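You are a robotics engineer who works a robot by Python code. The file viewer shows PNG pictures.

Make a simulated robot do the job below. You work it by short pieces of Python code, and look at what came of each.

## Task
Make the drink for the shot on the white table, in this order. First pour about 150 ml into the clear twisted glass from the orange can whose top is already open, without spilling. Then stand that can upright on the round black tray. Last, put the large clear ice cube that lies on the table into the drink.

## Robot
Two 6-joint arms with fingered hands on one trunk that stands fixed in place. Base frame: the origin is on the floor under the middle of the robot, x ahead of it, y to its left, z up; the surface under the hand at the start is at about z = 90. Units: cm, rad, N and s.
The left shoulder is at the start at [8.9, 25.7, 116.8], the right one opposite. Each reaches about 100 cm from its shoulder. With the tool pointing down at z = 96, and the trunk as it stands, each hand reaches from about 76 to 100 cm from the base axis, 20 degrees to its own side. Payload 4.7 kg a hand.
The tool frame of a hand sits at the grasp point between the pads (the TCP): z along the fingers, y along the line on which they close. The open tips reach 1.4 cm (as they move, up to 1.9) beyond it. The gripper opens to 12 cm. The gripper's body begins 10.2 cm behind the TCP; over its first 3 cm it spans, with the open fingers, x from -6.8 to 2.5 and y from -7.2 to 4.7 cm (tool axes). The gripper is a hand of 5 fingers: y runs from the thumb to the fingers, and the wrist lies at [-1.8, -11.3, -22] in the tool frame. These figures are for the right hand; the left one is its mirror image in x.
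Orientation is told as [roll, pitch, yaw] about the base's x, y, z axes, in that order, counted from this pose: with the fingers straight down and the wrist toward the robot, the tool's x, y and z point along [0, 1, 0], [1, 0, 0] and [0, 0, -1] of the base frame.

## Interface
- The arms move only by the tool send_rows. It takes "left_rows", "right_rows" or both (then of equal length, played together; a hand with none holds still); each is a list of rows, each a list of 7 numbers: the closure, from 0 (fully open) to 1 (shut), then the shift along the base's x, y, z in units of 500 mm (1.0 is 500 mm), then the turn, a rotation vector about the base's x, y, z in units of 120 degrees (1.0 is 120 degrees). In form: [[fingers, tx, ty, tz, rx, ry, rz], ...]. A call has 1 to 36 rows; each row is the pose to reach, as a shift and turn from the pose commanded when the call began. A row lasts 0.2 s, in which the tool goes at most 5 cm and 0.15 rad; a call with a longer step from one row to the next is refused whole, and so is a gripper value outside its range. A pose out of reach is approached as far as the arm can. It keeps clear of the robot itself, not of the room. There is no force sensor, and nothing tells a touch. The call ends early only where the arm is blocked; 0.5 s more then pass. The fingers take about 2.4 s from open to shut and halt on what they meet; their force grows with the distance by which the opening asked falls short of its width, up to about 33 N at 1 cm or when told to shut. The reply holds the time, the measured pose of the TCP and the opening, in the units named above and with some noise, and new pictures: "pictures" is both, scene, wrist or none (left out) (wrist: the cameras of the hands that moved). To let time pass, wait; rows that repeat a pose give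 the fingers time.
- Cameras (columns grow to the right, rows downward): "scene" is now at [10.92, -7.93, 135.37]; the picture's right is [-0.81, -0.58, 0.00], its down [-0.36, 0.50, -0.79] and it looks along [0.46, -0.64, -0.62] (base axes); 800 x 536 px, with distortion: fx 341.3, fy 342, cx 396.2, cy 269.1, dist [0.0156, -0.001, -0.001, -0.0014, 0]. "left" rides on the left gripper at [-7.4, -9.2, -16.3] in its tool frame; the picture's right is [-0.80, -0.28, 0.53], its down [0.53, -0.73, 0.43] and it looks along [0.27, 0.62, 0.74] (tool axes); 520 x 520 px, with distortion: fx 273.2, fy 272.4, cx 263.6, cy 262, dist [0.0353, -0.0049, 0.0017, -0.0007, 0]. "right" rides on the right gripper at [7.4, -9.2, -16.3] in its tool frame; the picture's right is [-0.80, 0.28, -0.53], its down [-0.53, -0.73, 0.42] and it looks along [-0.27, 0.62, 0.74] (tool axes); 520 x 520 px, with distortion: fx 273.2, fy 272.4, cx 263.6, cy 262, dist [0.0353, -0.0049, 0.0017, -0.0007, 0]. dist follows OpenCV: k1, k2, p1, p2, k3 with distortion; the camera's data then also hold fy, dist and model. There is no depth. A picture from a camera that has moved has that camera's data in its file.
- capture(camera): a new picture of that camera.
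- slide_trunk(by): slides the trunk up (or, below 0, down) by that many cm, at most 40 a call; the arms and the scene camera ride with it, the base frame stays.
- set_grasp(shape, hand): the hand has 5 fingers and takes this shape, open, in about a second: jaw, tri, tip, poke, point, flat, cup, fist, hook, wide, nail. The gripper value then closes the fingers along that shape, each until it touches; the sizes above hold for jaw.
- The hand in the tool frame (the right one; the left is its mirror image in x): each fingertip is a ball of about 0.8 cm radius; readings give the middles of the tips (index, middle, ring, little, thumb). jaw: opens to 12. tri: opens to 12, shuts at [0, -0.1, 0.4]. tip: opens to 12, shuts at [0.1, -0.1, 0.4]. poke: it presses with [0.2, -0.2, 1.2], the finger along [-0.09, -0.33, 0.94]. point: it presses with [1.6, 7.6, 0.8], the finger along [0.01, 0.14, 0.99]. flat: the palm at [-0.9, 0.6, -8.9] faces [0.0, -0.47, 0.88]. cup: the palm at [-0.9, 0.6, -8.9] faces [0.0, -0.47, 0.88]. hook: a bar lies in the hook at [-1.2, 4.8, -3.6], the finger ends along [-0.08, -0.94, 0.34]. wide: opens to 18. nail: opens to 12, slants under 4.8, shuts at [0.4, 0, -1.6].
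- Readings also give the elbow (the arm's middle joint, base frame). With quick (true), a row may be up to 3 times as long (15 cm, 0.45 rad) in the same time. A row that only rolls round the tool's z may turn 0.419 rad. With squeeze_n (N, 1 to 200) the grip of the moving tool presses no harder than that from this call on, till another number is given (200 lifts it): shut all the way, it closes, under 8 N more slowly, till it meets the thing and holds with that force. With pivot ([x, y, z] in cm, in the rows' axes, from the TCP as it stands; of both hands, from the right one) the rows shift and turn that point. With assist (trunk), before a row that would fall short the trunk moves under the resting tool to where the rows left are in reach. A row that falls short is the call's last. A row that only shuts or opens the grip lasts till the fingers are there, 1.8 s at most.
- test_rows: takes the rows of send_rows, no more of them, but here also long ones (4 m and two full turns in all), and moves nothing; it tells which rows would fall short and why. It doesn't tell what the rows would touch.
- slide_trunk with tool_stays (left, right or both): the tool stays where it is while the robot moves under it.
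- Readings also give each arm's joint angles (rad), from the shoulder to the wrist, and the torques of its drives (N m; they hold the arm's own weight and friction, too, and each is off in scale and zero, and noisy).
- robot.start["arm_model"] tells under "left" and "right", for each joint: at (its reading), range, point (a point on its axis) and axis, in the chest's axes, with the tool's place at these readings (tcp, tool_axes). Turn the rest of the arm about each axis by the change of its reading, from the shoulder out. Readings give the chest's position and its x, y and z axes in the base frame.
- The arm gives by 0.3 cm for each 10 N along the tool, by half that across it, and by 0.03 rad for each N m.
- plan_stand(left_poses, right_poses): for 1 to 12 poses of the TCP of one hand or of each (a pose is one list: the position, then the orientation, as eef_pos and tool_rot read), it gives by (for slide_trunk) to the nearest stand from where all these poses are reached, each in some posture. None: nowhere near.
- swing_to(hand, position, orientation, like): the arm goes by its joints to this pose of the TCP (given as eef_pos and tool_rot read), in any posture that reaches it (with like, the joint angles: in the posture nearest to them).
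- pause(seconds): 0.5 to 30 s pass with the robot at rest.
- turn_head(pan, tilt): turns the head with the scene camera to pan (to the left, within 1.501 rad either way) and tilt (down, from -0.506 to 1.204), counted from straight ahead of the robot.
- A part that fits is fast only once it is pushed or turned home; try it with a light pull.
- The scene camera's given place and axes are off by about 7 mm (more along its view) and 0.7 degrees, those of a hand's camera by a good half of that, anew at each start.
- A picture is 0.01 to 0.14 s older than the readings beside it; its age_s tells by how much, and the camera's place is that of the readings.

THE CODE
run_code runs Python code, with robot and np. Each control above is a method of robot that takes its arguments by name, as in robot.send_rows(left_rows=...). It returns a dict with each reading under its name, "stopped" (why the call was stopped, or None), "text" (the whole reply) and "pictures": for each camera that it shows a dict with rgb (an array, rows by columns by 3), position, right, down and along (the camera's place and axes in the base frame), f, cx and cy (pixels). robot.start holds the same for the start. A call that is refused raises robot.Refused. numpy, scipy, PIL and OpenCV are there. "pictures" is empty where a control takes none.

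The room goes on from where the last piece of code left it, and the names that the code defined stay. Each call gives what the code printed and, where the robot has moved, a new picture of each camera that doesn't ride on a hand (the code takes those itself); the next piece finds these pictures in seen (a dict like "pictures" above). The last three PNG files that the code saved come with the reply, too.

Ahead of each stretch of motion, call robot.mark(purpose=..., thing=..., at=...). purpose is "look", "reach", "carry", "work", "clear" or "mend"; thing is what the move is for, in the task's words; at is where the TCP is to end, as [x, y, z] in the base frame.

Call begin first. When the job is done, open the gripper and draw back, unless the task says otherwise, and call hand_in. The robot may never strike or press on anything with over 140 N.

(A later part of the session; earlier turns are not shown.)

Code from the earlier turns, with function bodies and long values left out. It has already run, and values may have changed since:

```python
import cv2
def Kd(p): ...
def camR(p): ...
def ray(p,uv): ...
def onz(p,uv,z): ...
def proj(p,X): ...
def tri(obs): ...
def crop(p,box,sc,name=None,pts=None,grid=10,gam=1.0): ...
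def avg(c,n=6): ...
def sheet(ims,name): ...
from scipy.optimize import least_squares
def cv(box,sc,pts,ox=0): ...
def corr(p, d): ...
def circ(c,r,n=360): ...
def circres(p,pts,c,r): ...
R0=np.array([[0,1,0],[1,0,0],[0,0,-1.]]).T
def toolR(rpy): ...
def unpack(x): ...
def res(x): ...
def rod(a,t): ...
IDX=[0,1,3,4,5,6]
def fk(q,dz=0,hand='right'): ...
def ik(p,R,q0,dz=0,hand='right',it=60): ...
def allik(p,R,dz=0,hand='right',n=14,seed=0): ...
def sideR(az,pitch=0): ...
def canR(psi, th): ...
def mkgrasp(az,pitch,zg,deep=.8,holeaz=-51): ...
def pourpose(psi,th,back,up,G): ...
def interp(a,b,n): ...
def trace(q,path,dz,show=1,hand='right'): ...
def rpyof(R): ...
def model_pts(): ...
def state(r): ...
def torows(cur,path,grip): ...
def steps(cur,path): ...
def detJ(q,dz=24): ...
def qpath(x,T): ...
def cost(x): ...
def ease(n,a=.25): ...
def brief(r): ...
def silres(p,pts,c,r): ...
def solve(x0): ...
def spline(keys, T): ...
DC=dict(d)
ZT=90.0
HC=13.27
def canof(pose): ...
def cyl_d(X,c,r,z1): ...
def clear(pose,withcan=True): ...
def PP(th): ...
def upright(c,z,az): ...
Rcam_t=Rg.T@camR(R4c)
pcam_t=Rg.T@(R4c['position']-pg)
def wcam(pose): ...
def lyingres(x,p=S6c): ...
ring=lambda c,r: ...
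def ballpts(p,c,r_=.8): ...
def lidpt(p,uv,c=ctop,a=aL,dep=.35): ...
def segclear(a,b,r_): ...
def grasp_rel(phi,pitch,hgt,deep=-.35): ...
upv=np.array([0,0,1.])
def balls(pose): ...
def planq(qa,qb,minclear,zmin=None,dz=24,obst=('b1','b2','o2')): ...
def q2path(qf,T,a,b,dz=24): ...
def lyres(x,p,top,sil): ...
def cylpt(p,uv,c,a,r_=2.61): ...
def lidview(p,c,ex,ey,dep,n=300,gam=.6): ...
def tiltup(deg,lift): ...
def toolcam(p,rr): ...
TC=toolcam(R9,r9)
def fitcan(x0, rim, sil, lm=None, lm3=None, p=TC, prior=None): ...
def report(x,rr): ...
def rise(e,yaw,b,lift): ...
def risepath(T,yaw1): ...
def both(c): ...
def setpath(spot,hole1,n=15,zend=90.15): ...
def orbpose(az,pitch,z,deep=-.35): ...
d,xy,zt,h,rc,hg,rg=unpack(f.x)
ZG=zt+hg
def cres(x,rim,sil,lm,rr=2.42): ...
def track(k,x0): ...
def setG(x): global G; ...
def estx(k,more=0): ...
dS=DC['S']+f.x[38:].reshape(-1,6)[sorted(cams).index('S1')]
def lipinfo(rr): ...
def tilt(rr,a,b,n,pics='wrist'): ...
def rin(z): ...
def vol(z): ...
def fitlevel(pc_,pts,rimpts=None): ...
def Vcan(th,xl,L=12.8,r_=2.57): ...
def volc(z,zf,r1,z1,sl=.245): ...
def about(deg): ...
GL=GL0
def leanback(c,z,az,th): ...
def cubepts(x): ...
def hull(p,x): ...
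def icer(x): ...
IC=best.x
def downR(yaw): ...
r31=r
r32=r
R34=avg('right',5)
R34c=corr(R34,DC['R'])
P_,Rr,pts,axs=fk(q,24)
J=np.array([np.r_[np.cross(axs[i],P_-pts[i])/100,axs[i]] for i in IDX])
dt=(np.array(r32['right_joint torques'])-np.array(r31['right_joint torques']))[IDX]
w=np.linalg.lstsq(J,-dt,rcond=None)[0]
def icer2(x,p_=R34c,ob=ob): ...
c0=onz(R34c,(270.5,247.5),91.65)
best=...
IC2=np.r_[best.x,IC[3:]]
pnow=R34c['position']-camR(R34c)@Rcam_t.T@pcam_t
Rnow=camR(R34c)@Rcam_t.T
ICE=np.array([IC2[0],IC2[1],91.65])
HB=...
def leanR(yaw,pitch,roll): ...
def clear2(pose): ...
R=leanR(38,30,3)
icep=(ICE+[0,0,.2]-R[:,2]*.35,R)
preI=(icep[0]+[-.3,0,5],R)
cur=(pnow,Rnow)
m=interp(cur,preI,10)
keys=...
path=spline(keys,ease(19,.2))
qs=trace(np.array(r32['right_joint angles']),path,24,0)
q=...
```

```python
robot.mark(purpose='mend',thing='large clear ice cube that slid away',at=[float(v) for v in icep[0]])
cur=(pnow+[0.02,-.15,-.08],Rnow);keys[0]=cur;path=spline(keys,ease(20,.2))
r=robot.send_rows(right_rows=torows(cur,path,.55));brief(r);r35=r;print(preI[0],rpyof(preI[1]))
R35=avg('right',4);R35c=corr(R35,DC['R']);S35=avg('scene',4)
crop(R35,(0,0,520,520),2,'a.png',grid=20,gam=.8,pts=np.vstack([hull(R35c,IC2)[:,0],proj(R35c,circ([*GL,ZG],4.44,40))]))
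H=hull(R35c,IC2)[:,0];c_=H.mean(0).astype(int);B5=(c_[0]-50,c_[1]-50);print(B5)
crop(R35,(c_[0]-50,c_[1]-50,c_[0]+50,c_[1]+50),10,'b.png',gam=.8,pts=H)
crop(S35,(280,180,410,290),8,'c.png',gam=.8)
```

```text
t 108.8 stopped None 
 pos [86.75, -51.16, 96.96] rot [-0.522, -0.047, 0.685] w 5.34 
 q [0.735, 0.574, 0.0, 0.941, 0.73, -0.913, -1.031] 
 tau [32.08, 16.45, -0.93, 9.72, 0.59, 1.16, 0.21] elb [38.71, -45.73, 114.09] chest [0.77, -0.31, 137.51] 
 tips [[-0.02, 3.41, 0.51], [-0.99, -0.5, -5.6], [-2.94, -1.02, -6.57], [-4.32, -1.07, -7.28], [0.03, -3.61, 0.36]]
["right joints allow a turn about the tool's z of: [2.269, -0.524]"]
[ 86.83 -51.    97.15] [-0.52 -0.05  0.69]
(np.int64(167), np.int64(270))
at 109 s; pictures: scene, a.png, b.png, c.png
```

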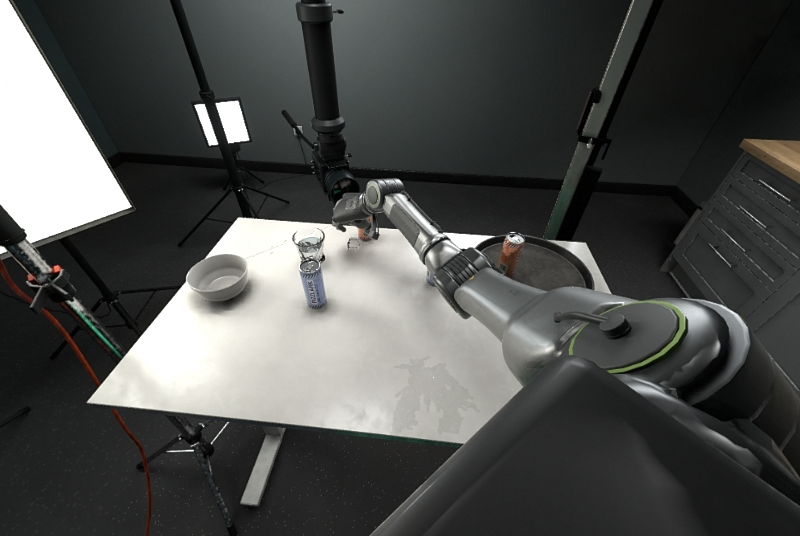

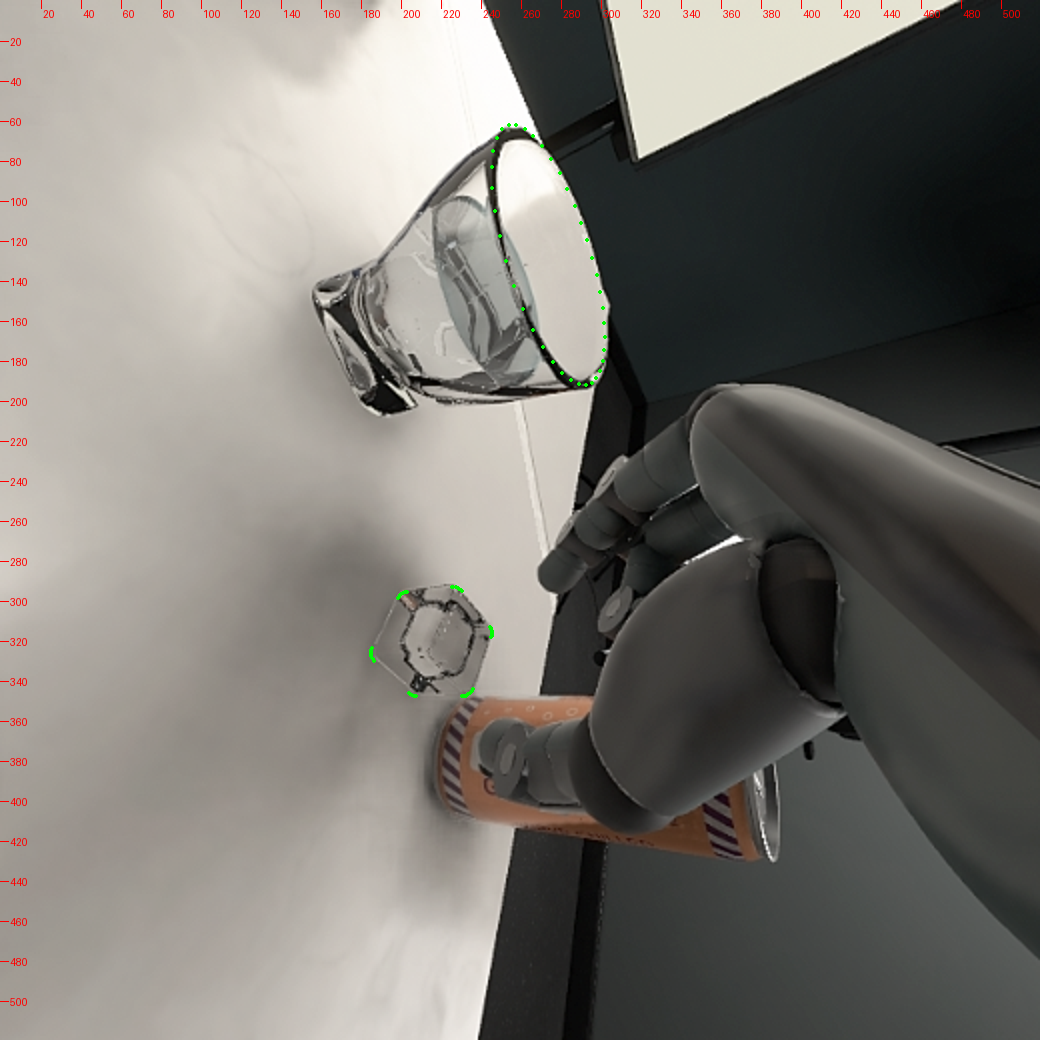

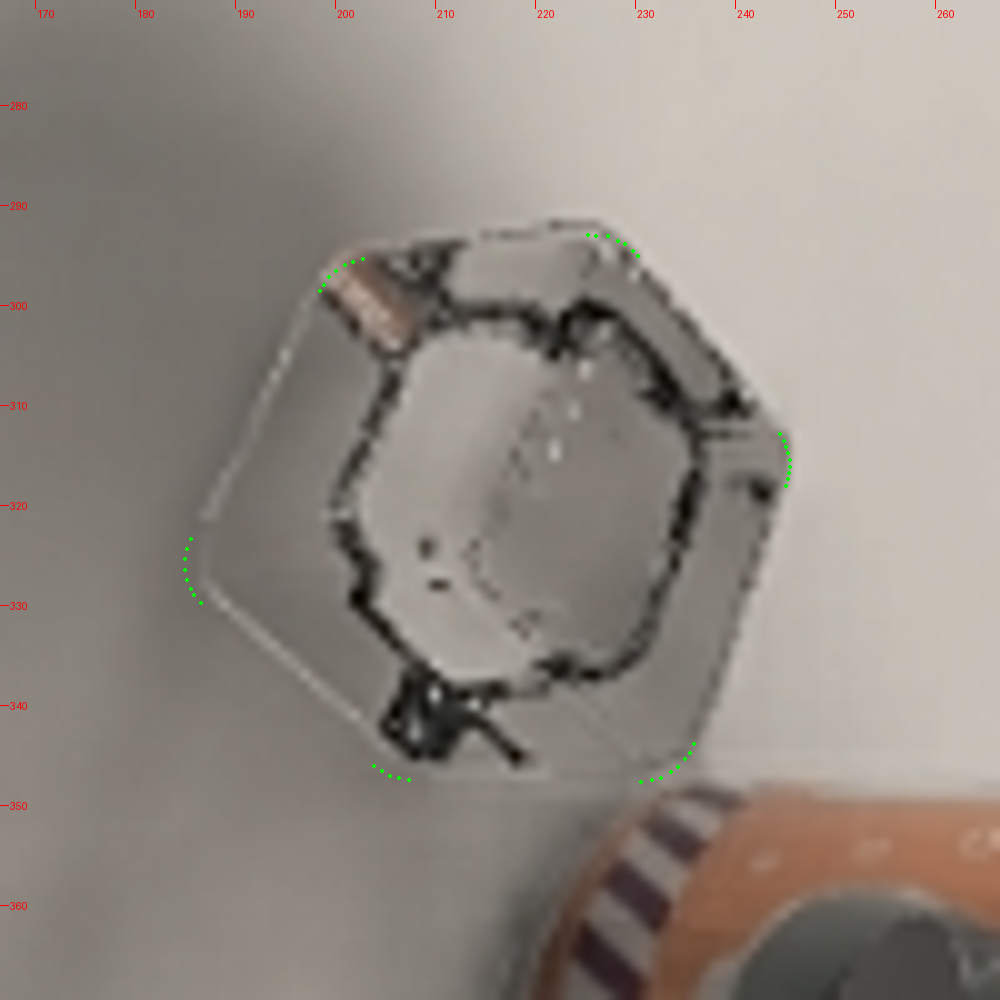

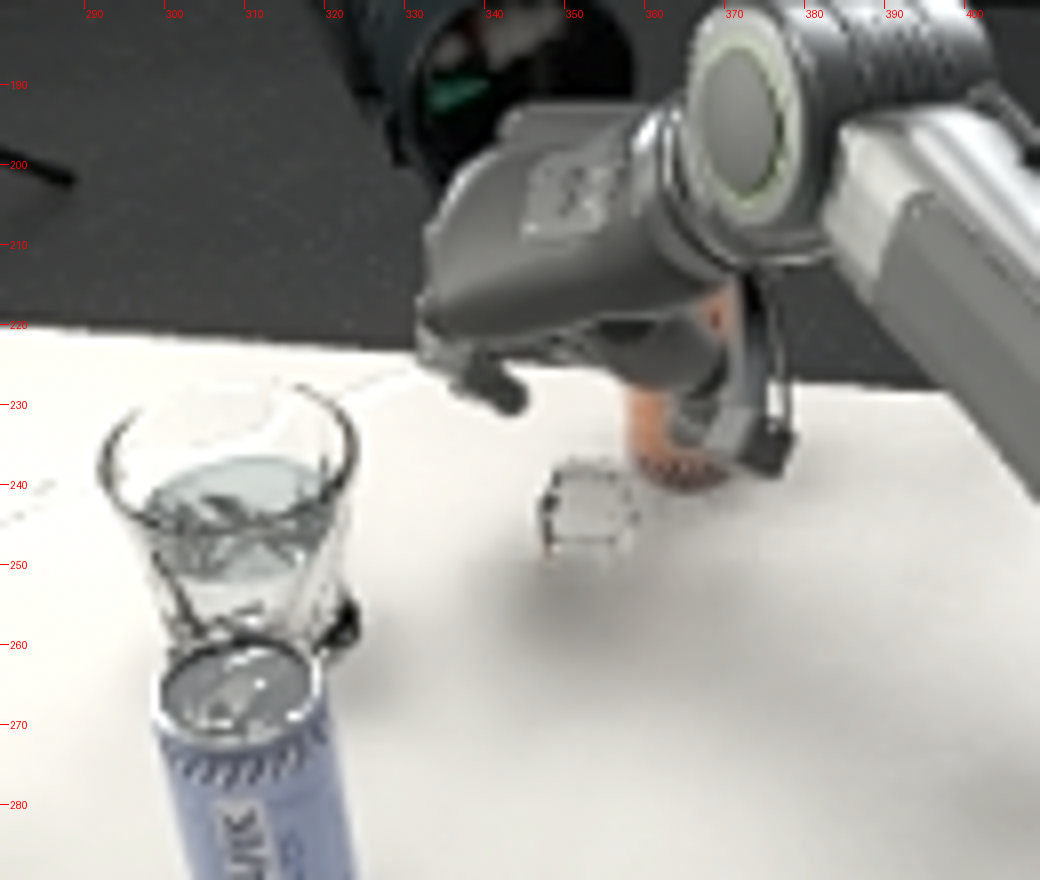

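```python
ob2=cv(B5,10,[(360,252),(480,233),(580,222),(640,255),(720,360),(790,450),(750,600),(695,750),(640,778),(500,778),(400,762),(300,675),(198,575),(205,515),(270,385),(320,280)])
g=least_squares(lambda x:icer2(x)+icer2(x,R35c,ob2),IC2[:3],diff_step=1e-3);print(g.x,np.degrees(g.x[2]),np.sqrt(np.mean(g.fun**2)))
IC2[:3]=g.x;ICE=np.array([IC2[0],IC2[1],91.65])
R=leanR(np.degrees(IC2[2])+1,30,2);icep=(ICE+[0,0,.15]-R@np.array([0,-.1,.42]),R);print(icep[0],clear2(icep))
cur=state(r35)
top_=(icep[0]+[0,0,3.2],R)
path=[interp(cur,top_,3)[i] for i in range(3)]+[(icep[0]+[0,0,z],R) for z in (2.6,2.0,1.4,.85,.35,0)]
r=robot.send_rows(right_rows=torows(cur,path,.55));brief(r);r36=r
R36=avg('right',3);R36c=corr(R36,DC['R'])
crop(R36,(190,240,350,400),6,'a.png',gam=.7,pts=hull(R36c,IC2)[:,0],grid=20)
ps_,Rs_=state(r)
for t in np.array(r['right_fingertips'])[[0,4]]: print('tip in cube axes',(ps_+Rs_@t-ICE)@rod(upv,IC2[2]))
```

```text
[ 87.28 -51.08   0.64] 36.827959296320834 0.661593942806089
[ 87.22 -50.86  92.17] b1 10.1 b2 9.6 o2 1.9 gl 1.6 ice 0.9 tab 1.0
t 110.9 stopped None 
 pos [87.42, -50.97, 92.19] rot [-0.522, -0.029, 0.684] w 5.34 
 q [0.761, 0.531, 0.0, 0.771, 0.749, -0.801, -1.136] 
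 tau [32.84, 16.04, -1.05, 9.71, 0.61, 1.17, 0.22] elb [39.64, -44.25, 114.39] chest [0.76, -0.31, 137.51] 
 tips [[-0.02, 3.41, 0.51], [-0.99, -0.5, -5.6], [-2.94, -1.02, -6.57], [-4.32, -1.07, -7.28], [0.03, -3.61, 0.36]]
["right joints allow a turn about the tool's z of: [1.92, -0.349]"]
tip in cube axes [ 3.61 -0.12  0.21]
tip in cube axes [-3.41 -0.29  0.11]
at 111 s; pictures: scene, a.png
```

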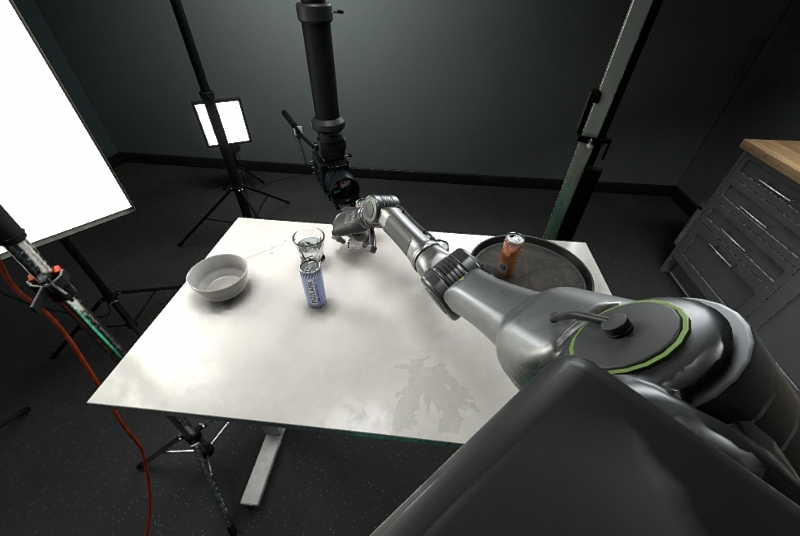

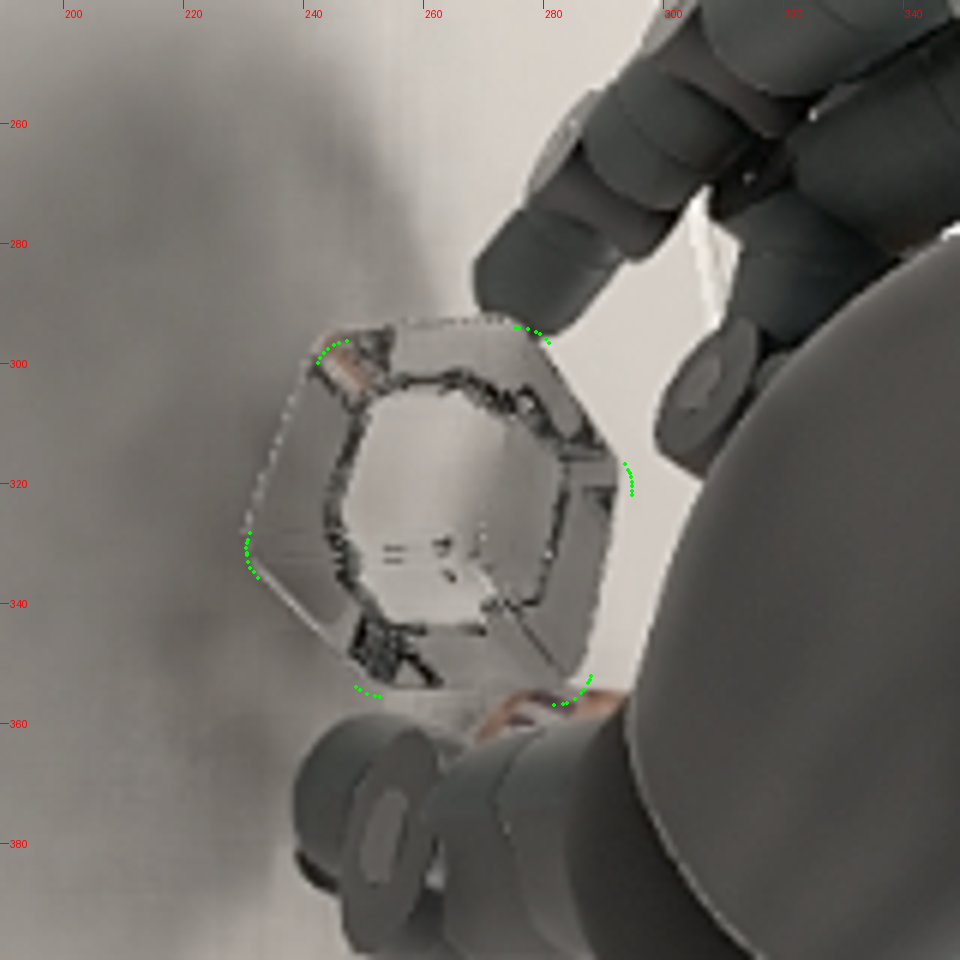

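```python
sh=[-.15/50,.18/50,0,0,0,0]
r=robot.send_rows(right_rows=[[1]+sh,[1]+sh],squeeze_n=6);brief(r);r37=r
R37=avg('right',3);R37c=corr(R37,DC['R'])
crop(R37,(190,240,350,400),6,'a.png',gam=.7,pts=hull(R37c,IC2)[:,0],grid=20)
ps_,Rs_=state(r)
for t in np.array(r['right_fingertips'])[[0,4]]: print('tip in cube axes',(ps_+Rs_@t-ICE)@rod(upv,IC2[2]))
```

```text
t 111.8 stopped None 
 pos [87.24, -50.65, 92.15] rot [-0.522, -0.029, 0.685] w 3.3 
 q [0.756, 0.529, 0.0, 0.787, 0.74, -0.805, -1.124] 
 tau [32.47, 16.42, -1.2, 10.07, 0.48, 1.0, 0.25] elb [39.22, -43.85, 114.15] chest [0.76, -0.31, 137.51] 
 tips [[0.07, 2.5, 0.49], [-0.99, -0.5, -5.6], [-2.94, -1.02, -6.57], [-4.32, -1.07, -7.28], [-0.07, -2.69, 0.45]]
["right joints allow a turn about the tool's z of: [2.094, -0.349]"]
tip in cube axes [2.74 0.29 0.11]
tip in cube axes [-2.44 -0.03  0.07]
at 112 s; pictures: scene, a.png
```

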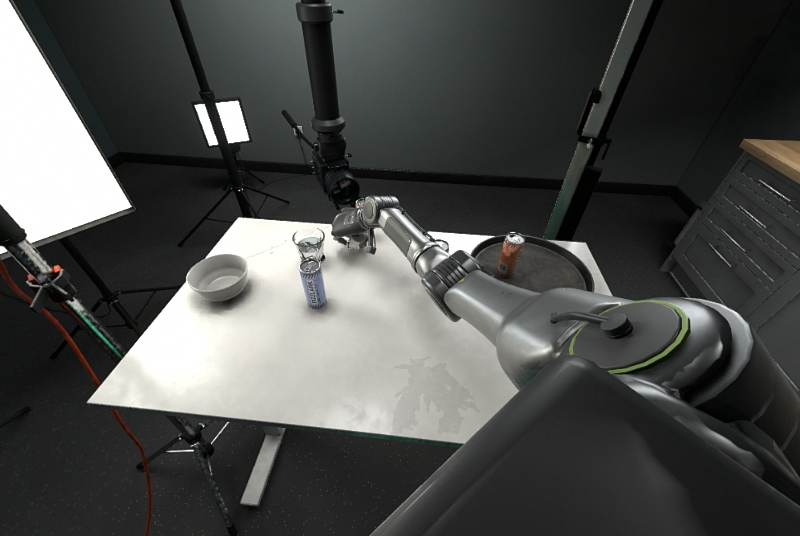

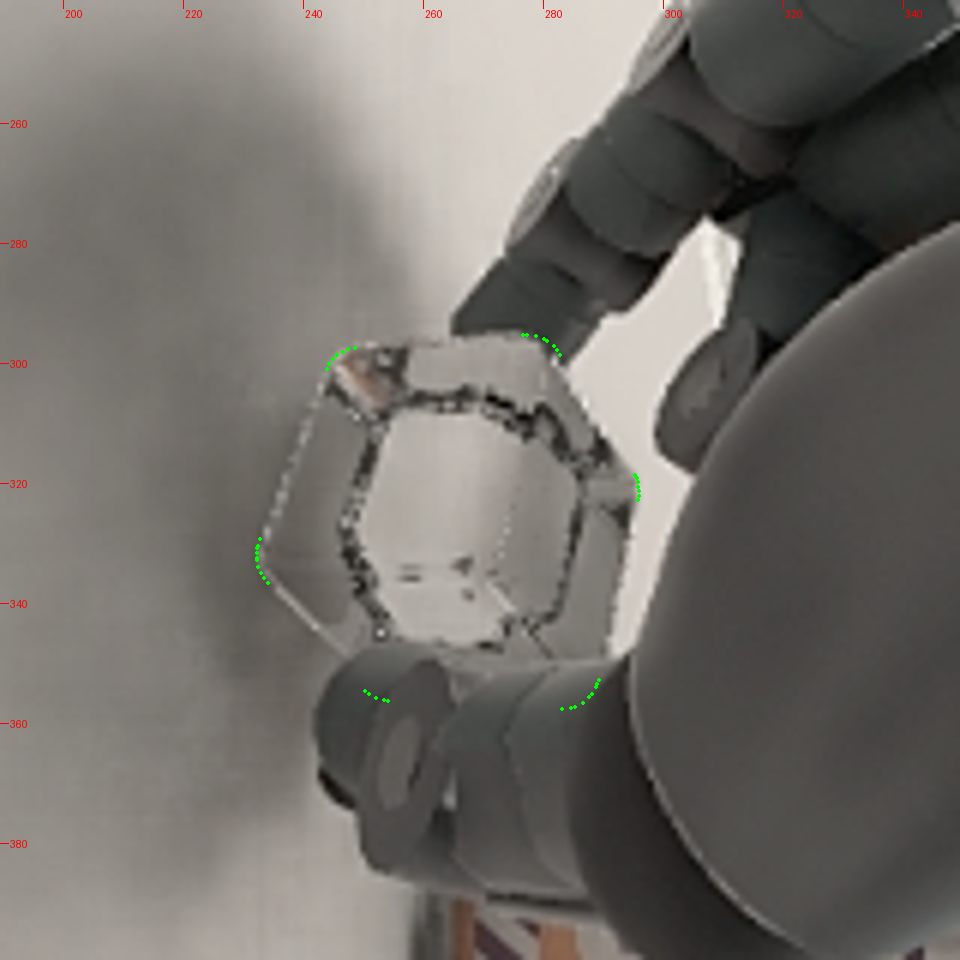

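```python
robot.mark(purpose='carry',thing='large clear ice cube into the drink',at=[float(GL[0]),float(GL[1]),99.3])
cur=state(r37)
path=[(cur[0]+[-.12*z,.04*z,z],cur[1]) for z in (0,0,0,.3,.8,1.4,2.0,2.5)]
r=robot.send_rows(right_rows=torows(cur,path,1));brief(r);r38=r
R38=avg('right',3);R38c=corr(R38,DC['R'])
crop(R38,(190,240,350,400),6,'a.png',gam=.7,pts=hull(R37c,IC2)[:,0],grid=20)
```

```text
t 113.9 stopped None 
 pos [86.79, -50.3, 94.78] rot [-0.522, -0.029, 0.685] w 3.09 
 q [0.738, 0.545, 0.0, 0.892, 0.709, -0.876, -1.054] 
 tau [32.37, 16.89, -1.04, 10.45, 0.42, 1.04, 0.28] elb [38.67, -44.84, 114.03] chest [0.75, -0.31, 137.51] 
 tips [[0.04, 2.22, 0.47], [-0.95, -0.28, -6.91], [-2.99, -0.56, -7.68], [-4.39, -0.73, -8.41], [0.03, -2.54, 0.29]]
["right joints allow a turn about the tool's z of: [2.094, -0.524]"]
at 114 s; pictures: scene, a.png
```

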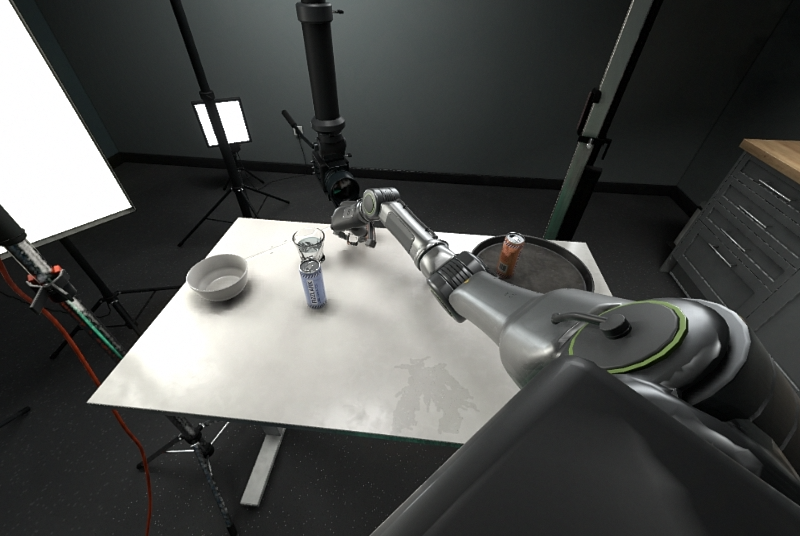

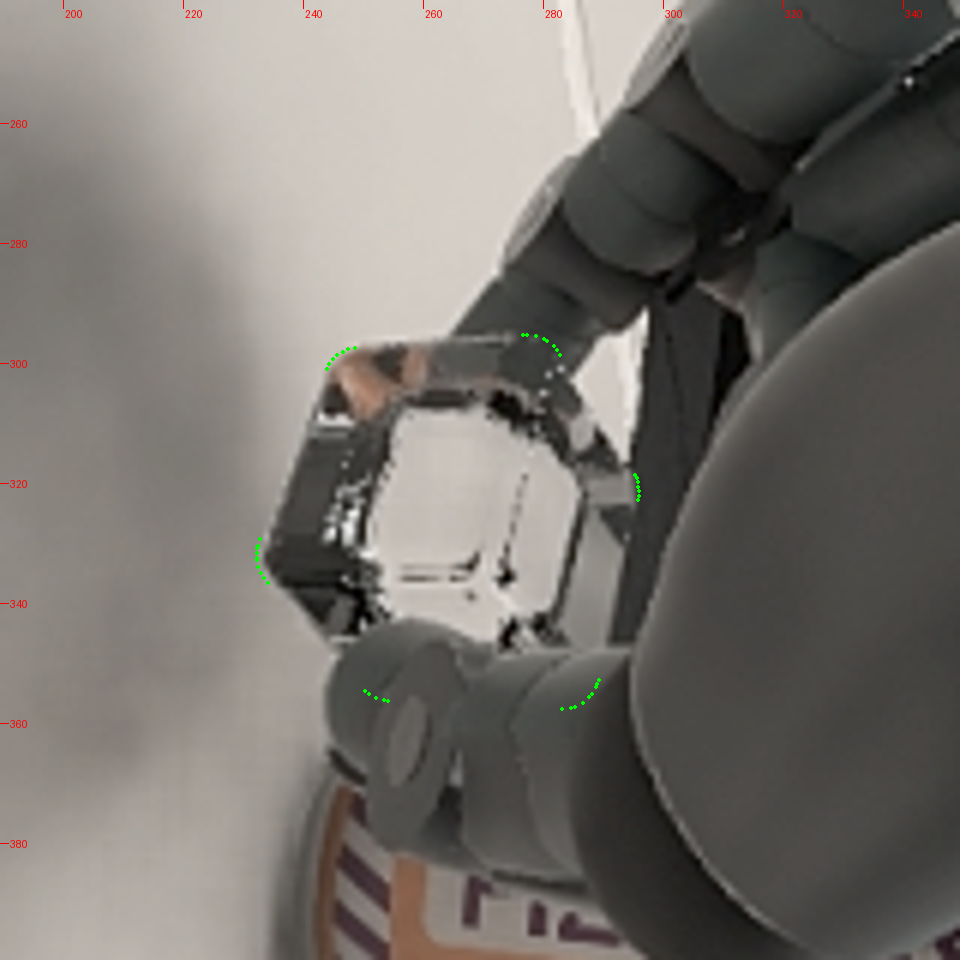

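```python
cur=state(r); qn=np.array(r['right_joint angles'])
print(robot.start['arm_model']['right'])
HB_old=list(HB)
def hb(w):
    d=(w-3.09)/2
    B=list(HB_old)
    def seg(a,ra,b,rb,n=5): return [(tuple(np.array(a)+(np.array(b)-np.array(a))*t),ra+(rb-ra)*t) for t in np.linspace(0,1,n)]
    B2=seg((0.04,2.22+d,0.47),.85,(0.1,3.4+.85*d,-1.2),1.1)+seg((0.1,3.4+.85*d,-1.2),1.1,(0.4,4.8+.5*d,-3.6),1.35)+seg((0.03,-2.54-d,0.29),.85,(0,-4.0-.6*d,-2.4),1.3)
    return B2+[b for i,b in enumerate(B) if i not in (0,1,2,15,16)]
def clear3(pose,w=3.09,cube=True):
    B=hb(w);X=pose[0]+np.array([b[0] for b in B])@pose[1].T;rr=np.array([b[1] for b in B])
    o={n:(cyl_d(X,xy[n],2.65,ZT+HC)-rr).min() for n in ('b1','b2','o2')}
    zz=np.linspace(90,ZG,40);rg_=np.interp(zz,[90,92,ZG],[3.9,3.7,4.4])
    def gd(X,rr):
        dr=np.hypot(X[:,0]-GL[0],X[:,1]-GL[1]);return (np.hypot(dr[:,None]-rg_,X[:,2:3]-zz).min(1)-rr-.15).min()
    o['gl']=gd(X,rr)
    if cube:
        Rc=cur0[1].T@rod(upv,np.radians(38.))
        C=np.array([[a,b,c] for a in(-1,0,1) for b in(-1,0,1) for c in(-1,0,1)])*1.225@Rc.T+np.array([0,-.15,.5])
        C=pose[0]+C@pose[1].T
        o['cube_gl']=gd(C,.45);o['cube_o2']=(cyl_d(C,xy['o2'],2.65,ZT+HC)-.45).min();o['cube_lo']=C[:,2].min()-.45
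    o['tip_lo']=(X[:,2]-rr).min()
    return ' '.join('%s %.1f'%kv for kv in o.items())
cur0=cur
print(clear3(cur))
for yaw in (38,25,10,0,-15):
  for lean in (30,15,0):
    R=rod(upv,np.radians(yaw))@rod(np.array([1.,0,0]),np.radians(-lean))@R0
    p=np.array([GL[0],GL[1],99.6])-R@np.array([0,-.15,.5])*np.array([1,1,0])
    q_,e=ik(p,R,qn,24,'right')
    q2,e2=ik(p+[0,0,4],R,q_,24,'right')
    print(yaw,lean,np.round(q_,2),'e%.3f %.3f'%(e,e2),'turn %.2f'%steps(cur,[(p,R)])[0,1],clear3((p,R),4.3))
```

```text
{'at': [0.82327, 1.9155, 0.0, 1.92911, 1.88757, -1.61286, 0.56339], 'range': [[-1.15192, 2.96706], [-0.40143, 2.56563], [0.0, 0.0], [0.03491, 2.51327], [-2.86234, 2.86234], [-2.00713, 2.00713], [-3.00197, 3.00197]], 'point': [[6.6, -18.8, 0.11], [8.23, -26.15, 0.82], [7.8, -38.24, 5.01], [8.97, -65.76, 17.05], [16.38, -62.79, 24.51], [30.71, -50.9, 36.55], [34.05, -50.92, 32.18]], 'axis': [[-0.0011, -0.9545, 0.2982], [-0.6773, -0.2187, -0.7024], [0.0, 0.0, 0.0], [-0.7349, 0.2452, 0.6323], [0.6462, 0.536, 0.5432], [0.4244, -0.844, 0.328], [0.6065, -0.004, -0.795]], 'slides': [False, False, False, False, False, False, False], 'tcp': [42.18, -49.23, 14.58], 'tool_axes': [[0.0003, 1.0, -0.0048], [1.0, -0.0003, 0.0059], [0.0059, -0.0048, -1.0]]}
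b1 9.9 b2 11.1 o2 2.6 gl 1.3 cube_gl 6.7 cube_o2 2.6 cube_lo 92.7 tip_lo 93.6
38 30 [ 0.83  0.37  0.    1.01  0.39 -1.03 -0.8 ] e0.000 0.000 turn 0.04 b1 3.9 b2 24.3 o2 14.5 gl -0.1 cube_gl 1.9 cube_o2 14.7 cube_lo 97.5 tip_lo 98.3
38 15 [ 0.96  0.43  0.    0.73  0.66 -1.08 -0.86] e0.000 0.000 turn 0.26 b1 7.5 b2 24.1 o2 14.0 gl -0.0 cube_gl 1.7 cube_o2 14.6 cube_lo 97.1 tip_lo 98.3
38 0 [ 1.08  0.48  0.    0.43  0.86 -1.15 -0.93] e0.055 0.031 turn 0.52 b1 11.1 b2 24.0 o2 12.4 gl 0.0 cube_gl 1.7 cube_o2 14.4 cube_lo 96.9 tip_lo 98.3
25 30 [ 0.85  0.32  0.    1.    0.14 -1.05 -0.52] e0.000 0.000 turn 0.25 b1 3.9 b2 26.9 o2 15.1 gl -0.1 cube_gl 1.9 cube_o2 14.9 cube_lo 97.5 tip_lo 98.3
25 15 [ 0.94  0.4   0.    0.82  0.45 -1.08 -0.55] e0.000 0.000 turn 0.36 b1 7.4 b2 25.4 o2 13.8 gl -0.0 cube_gl 1.7 cube_o2 14.6 cube_lo 97.1 tip_lo 98.3
25 0 [ 1.1   0.46  0.    0.4   0.77 -1.03 -0.71] e0.000 0.000 turn 0.57 b1 10.4 b2 23.9 o2 12.1 gl 0.0 cube_gl 1.7 cube_o2 14.5 cube_lo 96.9 tip_lo 98.3
10 30 [ 0.9   0.27  0.    0.92 -0.12 -1.1  -0.21] e0.000 0.000 turn 0.51 b1 5.3 b2 30.3 o2 15.3 gl -0.1 cube_gl 1.9 cube_o2 15.1 cube_lo 97.5 tip_lo 98.3
10 15 [ 0.94  0.35  0.    0.84  0.21 -1.1  -0.22] e0.000 0.000 turn 0.57 b1 7.8 b2 27.5 o2 13.3 gl -0.0 cube_gl 1.7 cube_o2 14.8 cube_lo 97.1 tip_lo 98.3
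10 0 [ 0.99  0.43  0.    0.67  0.54 -1.07 -0.28] e0.000 0.000 turn 0.72 b1 9.6 b2 24.6 o2 11.4 gl 0.0 cube_gl 1.7 cube_o2 14.6 cube_lo 96.9 tip_lo 98.3
0 30 [ 0.96  0.24  0.    0.81 -0.26 -1.13 -0.  ] e0.000 0.000 turn 0.69 b1 7.2 b2 31.4 o2 15.0 gl -0.1 cube_gl 1.9 cube_o2 15.2 cube_lo 97.5 tip_lo 98.3
0 15 [ 0.96  0.33  0.    0.82  0.06 -1.13 -0.01] e0.000 0.000 turn 0.73 b1 8.2 b2 29.2 o2 12.9 gl -0.0 cube_gl 1.7 cube_o2 15.0 cube_lo 97.1 tip_lo 98.3
0 0 [ 0.97  0.41  0.    0.75  0.39 -1.09 -0.04] e0.000 0.000 turn 0.85 b1 9.0 b2 25.4 o2 10.8 gl 0.0 cube_gl 1.7 cube_o2 14.8 cube_lo 96.9 tip_lo 98.3
-15 30 [ 1.11  0.21  0.    0.5  -0.44 -1.14  0.32] e0.000 0.000 turn 0.95 b1 8.0 b2 32.4 o2 14.2 gl -0.1 cube_gl 1.9 cube_o2 15.0 cube_lo 97.5 tip_lo 98.3
-15 15 [ 1.02  0.29  0.    0.71 -0.13 -1.17  0.29] e0.000 0.000 turn 0.98 b1 8.2 b2 31.4 o2 12.0 gl -0.0 cube_gl 1.7 cube_o2 14.7 cube_lo 97.1 tip_lo 98.3
-15 0 [ 0.96  0.37  0.    0.8   0.17 -1.14  0.29] e0.000 0.000 turn 1.07 b1 8.5 b2 27.3 o2 10.0 gl 0.0 cube_gl 1.7 cube_o2 14.5 cube_lo 96.9 tip_lo 98.3
at 114 s; pictures: none, as the robot has not moved
```

```python
def RR(yaw,lean): return rod(upv,np.radians(yaw))@rod(np.array([1.,0,0]),np.radians(-lean))@R0
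Rf=RR(35,15)
best=[]
for dx in np.arange(-.6,.61,.1):
  for dy in np.arange(-.6,.61,.1):
    p=np.array([GL[0]+dx,GL[1]+dy,99.8]);B=hb(4.05);X=p+np.array([b[0] for b in B])@Rf.T;rr=np.array([b[1] for b in B])
    zz=np.linspace(90,ZG,40);rg_=np.interp(zz,[90,92,ZG],[3.9,3.7,4.4]);dr=np.hypot(X[:,0]-GL[0],X[:,1]-GL[1])
    best.append(((np.hypot(dr[:,None]-rg_,X[:,2:3]-zz).min(1)-rr-.15).min(),dx,dy))
best.sort(reverse=True);print(np.round(best[:5],2))
pf=np.array([GL[0]+best[0][1],GL[1]+best[0][2],99.8])
keys=[cur,(cur[0]+[-.5,-.1,4.0],cur[1]),(np.array([86.6,-48.0,103.0]),RR(38,27)),(np.array([88.3,-42.0,104.3]),RR(36,19)),(pf+[0,0,3.3],Rf)]
path=spline(keys,ease(14,.3))
for pp in path: print(np.round(pp[0],1),clear3(pp))
print(steps(cur,path).max(0))
trace(qn,path,24,4)
rows=torows(cur,path,1.0)
print(robot.test_rows(right_rows=rows)['text'])
```

```text
[[ 0.3   0.1  -0.1 ]
 [ 0.28 -0.   -0.  ]
 [ 0.28  0.3  -0.4 ]
 [ 0.28  0.2  -0.2 ]
 [ 0.27 -0.1   0.2 ]]
[ 86.7 -50.3  95.3] b1 10.0 b2 11.4 o2 2.6 gl 1.5 cube_gl 6.7 cube_o2 2.7 cube_lo 93.2 tip_lo 94.1
[ 86.5 -50.4  96.2] b1 10.3 b2 11.9 o2 2.6 gl 2.0 cube_gl 6.7 cube_o2 2.7 cube_lo 94.1 tip_lo 95.0
[ 86.4 -50.4  97.6] b1 10.7 b2 12.8 o2 3.0 gl 2.4 cube_gl 6.6 cube_o2 2.8 cube_lo 95.5 tip_lo 96.4
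[ 86.3 -50.4  99.2] b1 11.4 b2 14.0 o2 3.8 gl 3.2 cube_gl 6.6 cube_o2 2.8 cube_lo 97.1 tip_lo 98.0
[ 86.4 -49.7 101.1] b1 11.8 b2 15.8 o2 4.2 gl 4.1 cube_gl 5.9 cube_o2 3.4 cube_lo 98.9 tip_lo 99.8
[ 86.5 -48.5 102.6] b1 12.1 b2 17.9 o2 5.1 gl 4.6 cube_gl 5.0 cube_o2 4.3 cube_lo 100.4 tip_lo 101.3
[ 86.7 -47.3 103.3] b1 12.0 b2 19.7 o2 6.1 gl 4.3 cube_gl 4.1 cube_o2 5.4 cube_lo 101.1 tip_lo 102.0
[ 87.2 -45.6 103.8] b1 12.0 b2 21.6 o2 7.4 gl 3.7 cube_gl 3.2 cube_o2 6.9 cube_lo 101.5 tip_lo 102.5
[ 87.8 -43.7 104.2] b1 12.0 b2 23.1 o2 9.0 gl 3.5 cube_gl 2.8 cube_o2 8.7 cube_lo 101.8 tip_lo 102.9
[ 88.3 -41.9 104.3] b1 12.0 b2 24.4 o2 10.7 gl 3.8 cube_gl 2.5 cube_o2 10.3 cube_lo 101.9 tip_lo 103.0
[ 88.8 -40.4 104.1] b1 11.8 b2 25.3 o2 12.1 gl 3.6 cube_gl 2.3 cube_o2 11.8 cube_lo 101.7 tip_lo 102.8
[ 89.1 -39.1 103.7] b1 11.4 b2 25.9 o2 13.2 gl 3.2 cube_gl 2.2 cube_o2 13.0 cube_lo 101.2 tip_lo 102.4
[ 89.4 -38.3 103.3] b1 11.1 b2 26.2 o2 13.9 gl 3.1 cube_gl 2.4 cube_o2 13.8 cube_lo 100.9 tip_lo 102.0
[ 89.5 -37.8 103.1] b1 10.9 b2 26.4 o2 14.3 gl 3.0 cube_gl 2.6 cube_o2 14.3 cube_lo 100.6 tip_lo 101.8
[1.99 0.05]
0 [ 86.69 -50.33  95.29] [ 0.75  0.54  0.    0.87  0.71 -0.88 -1.06] e0.000 dq0.03 elb [ 39.24 -44.77 114.37] wr [ 71.49 -50.55 114.93]
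4 [ 86.37 -49.7  101.05] [ 0.77  0.58  0.    1.01  0.67 -1.03 -0.95] e0.000 dq0.06 elb [ 39.45 -45.84 115.52] wr [ 71.51 -49.93 120.95]
8 [ 87.78 -43.74 104.18] [ 0.89  0.52  0.    0.95  0.63 -1.17 -0.81] e0.000 dq0.04 elb [ 43.07 -42.62 118.34] wr [ 74.95 -45.4  125.38]
12 [ 89.37 -38.25 103.32] [ 0.97  0.45  0.    0.82  0.61 -1.16 -0.76] e0.000 dq0.02 elb [ 45.43 -39.04 120.01] wr [ 77.72 -41.39 125.03]
13 [ 89.5 -37.8 103.1] [ 0.97  0.45  0.    0.81  0.61 -1.15 -0.75] e0.000 dq0.01 elb [ 45.58 -38.72 120.1 ] wr [ 77.92 -41.04 124.84]
every row is in reach
right fingertips at the last pose, as now bent (base frame): [[91.4, -36.9, 102.6], [88.8, -37.5, 110.1], [89.5, -39.1, 111.3], [90.1, -40.1, 112.3], [87.5, -39.5, 102.8]]
at 114 s; pictures: scene
```

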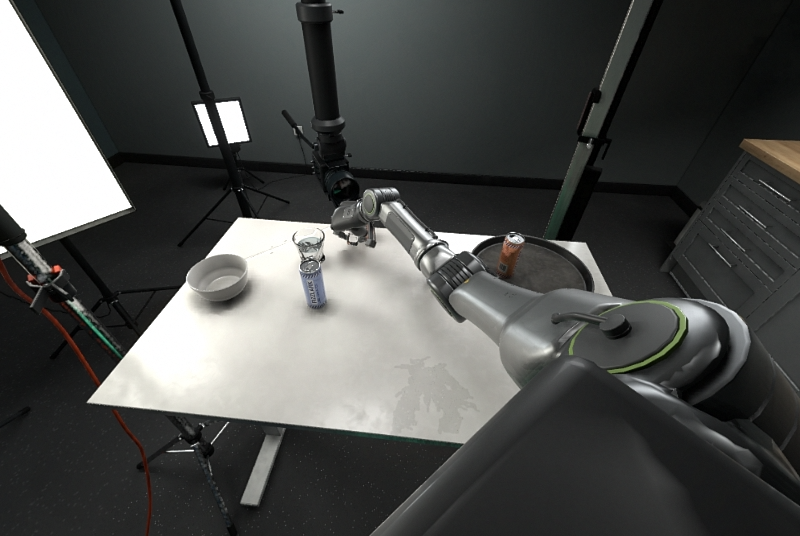

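```python
robot.mark(purpose='carry',thing='large clear ice cube into the drink',at=[float(v) for v in pf])
r39=r=robot.send_rows(right_rows=rows); brief(r)
pw=corr(avg('right',6),DC['R']); ps=corr(avg('scene',6),dS)
rim=circ([GL[0],GL[1],ZG],4.4,60)
u=proj(pw,rim);print(u.min(0),u.max(0))
a=crop(pw,(0,0,520,520),2,'w39.png',pts=u,grid=40)
crop(ps,(270,170,390,290),8,'s39.png',pts=proj(ps,rim))
```

```text
t 117.2 stopped None 
 pos [89.52, -38.07, 103.15] rot [-0.263, 0.001, 0.608] w 3.09 
 q [0.953, 0.452, 0.0, 0.864, 0.602, -1.173, -0.735] 
 tau [36.51, 13.23, -0.91, 10.17, 0.48, 1.09, 0.19] elb [45.07, -39.28, 119.45] chest [0.8, -0.27, 137.51] 
 tips [[0.04, 2.22, 0.47], [-0.95, -0.28, -6.91], [-2.99, -0.56, -7.68], [-4.39, -0.73, -8.41], [0.03, -2.54, 0.29]]
["right joints allow a turn about the tool's z of: [1.92, -0.349]"]
[186.24 270.24] [271.78 382.85]
at 117 s; pictures: scene, w39.png, s39.png
```

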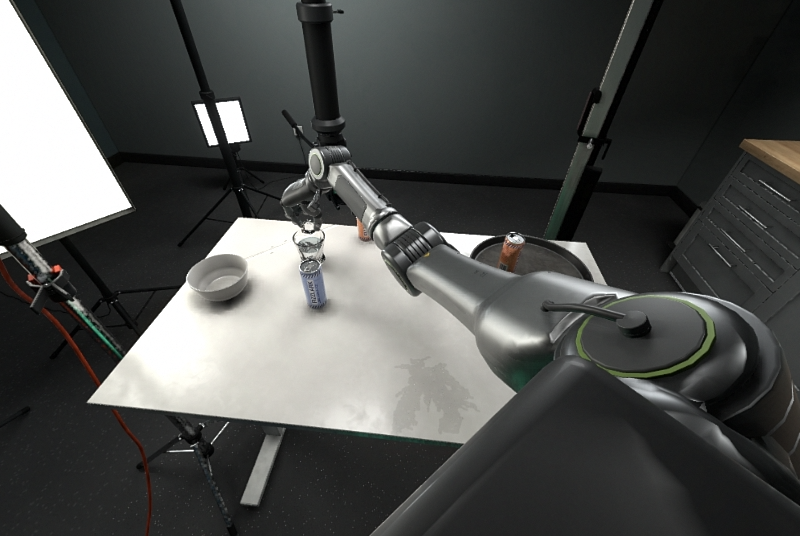

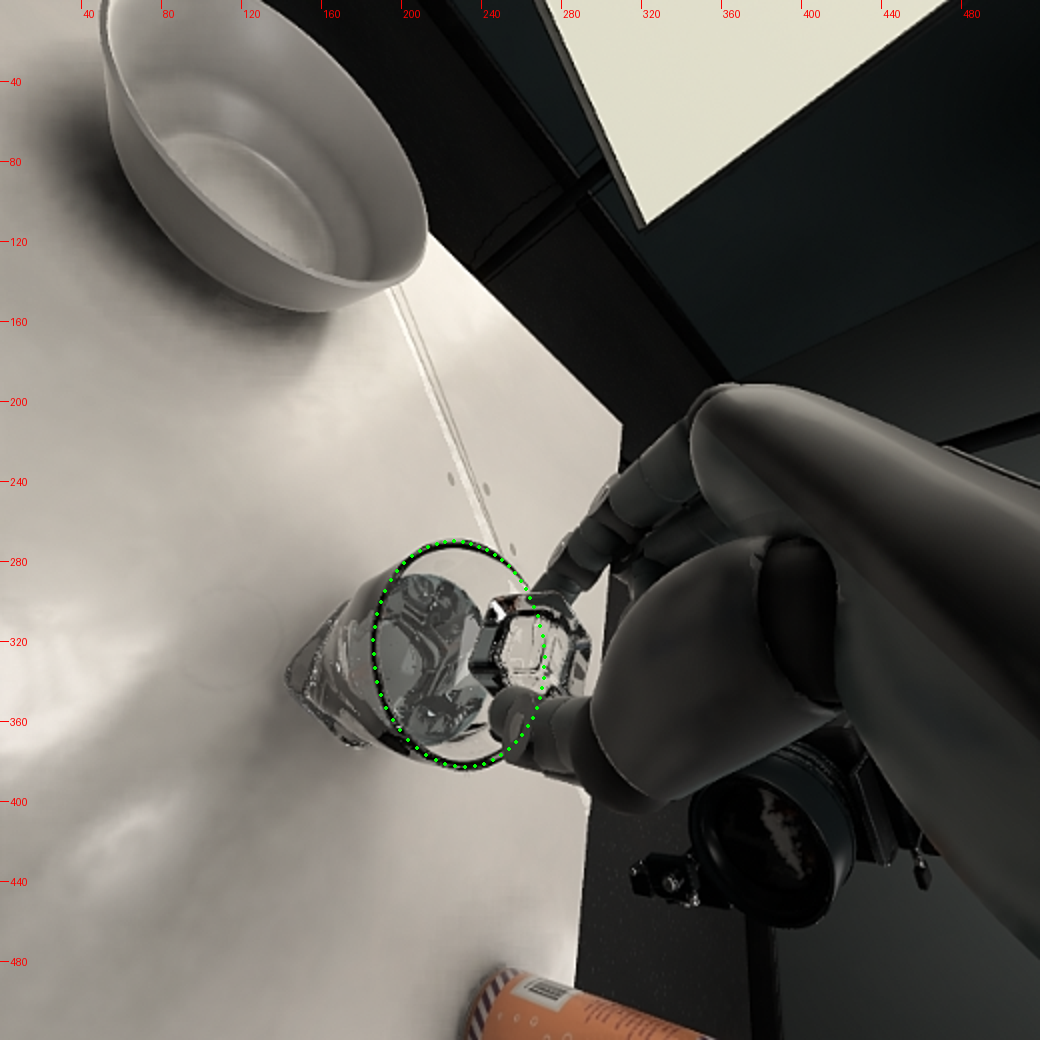

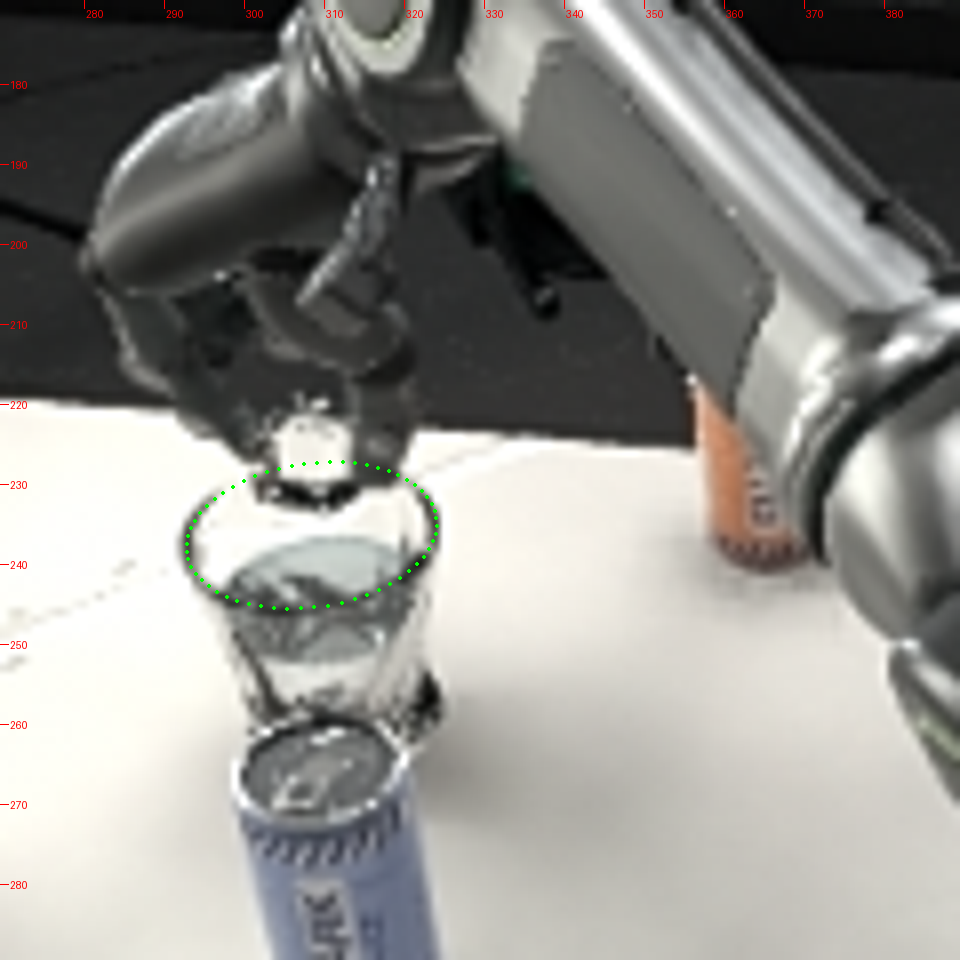

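```python
cur=state(r)
path=[(cur[0]+(pf-cur[0])*t,cur[1]) for t in ease(5,.35)]
for pp in path: print(np.round(pp[0],2),clear3(pp))
r40=r=robot.send_rows(right_rows=torows(cur,path,1.0)); brief(r)
pw=corr(avg('right',6),DC['R']); ps=corr(avg('scene',6),dS)
u=proj(pw,rim)
crop(pw,(160,220,360,420),5,'w40.png',pts=u,grid=20)
crop(ps,(270,180,360,270),10,'s40.png',pts=proj(ps,rim))
print(clear3(state(r)),'|',clear3(state(r),4.05))
```

```text
[ 89.52 -38.04 102.74] b1 10.6 b2 26.1 o2 14.0 gl 2.6 cube_gl 2.2 cube_o2 14.0 cube_lo 100.3 tip_lo 101.4
[ 89.51 -37.97 101.94] b1 9.8 b2 25.6 o2 14.0 gl 2.0 cube_gl 1.9 cube_o2 14.1 cube_lo 99.5 tip_lo 100.6
[ 89.51 -37.9  101.01] b1 8.9 b2 25.0 o2 14.0 gl 1.3 cube_gl 1.9 cube_o2 14.2 cube_lo 98.5 tip_lo 99.7
[ 89.5  -37.83 100.21] b1 8.1 b2 24.6 o2 14.0 gl 0.9 cube_gl 1.8 cube_o2 14.2 cube_lo 97.7 tip_lo 98.9
[ 89.5 -37.8  99.8] b1 7.7 b2 24.4 o2 14.0 gl 0.6 cube_gl 1.8 cube_o2 14.3 cube_lo 97.3 tip_lo 98.5
t 118.7 stopped None 
 pos [89.44, -37.92, 99.68] rot [-0.263, 0.001, 0.608] w 3.09 
 q [0.934, 0.433, 0.0, 0.812, 0.604, -1.105, -0.766] 
 tau [36.45, 12.82, -1.16, 10.13, 0.61, 1.02, 0.17] elb [44.49, -38.49, 118.44] chest [0.8, -0.26, 137.51] 
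 tips [[0.04, 2.22, 0.47], [-0.95, -0.28, -6.91], [-2.99, -0.56, -7.68], [-4.39, -0.73, -8.41], [0.03, -2.54, 0.29]]
["right joints allow a turn about the tool's z of: [1.92, -0.349]"]
b1 7.6 b2 24.2 o2 13.8 gl 0.5 cube_gl 1.6 cube_o2 14.2 cube_lo 97.2 tip_lo 98.4 | b1 7.6 b2 24.2 o2 13.8 gl 0.1 cube_gl 1.6 cube_o2 14.2 cube_lo 97.2 tip_lo 98.4
at 119 s; pictures: scene, w40.png, s40.png
```

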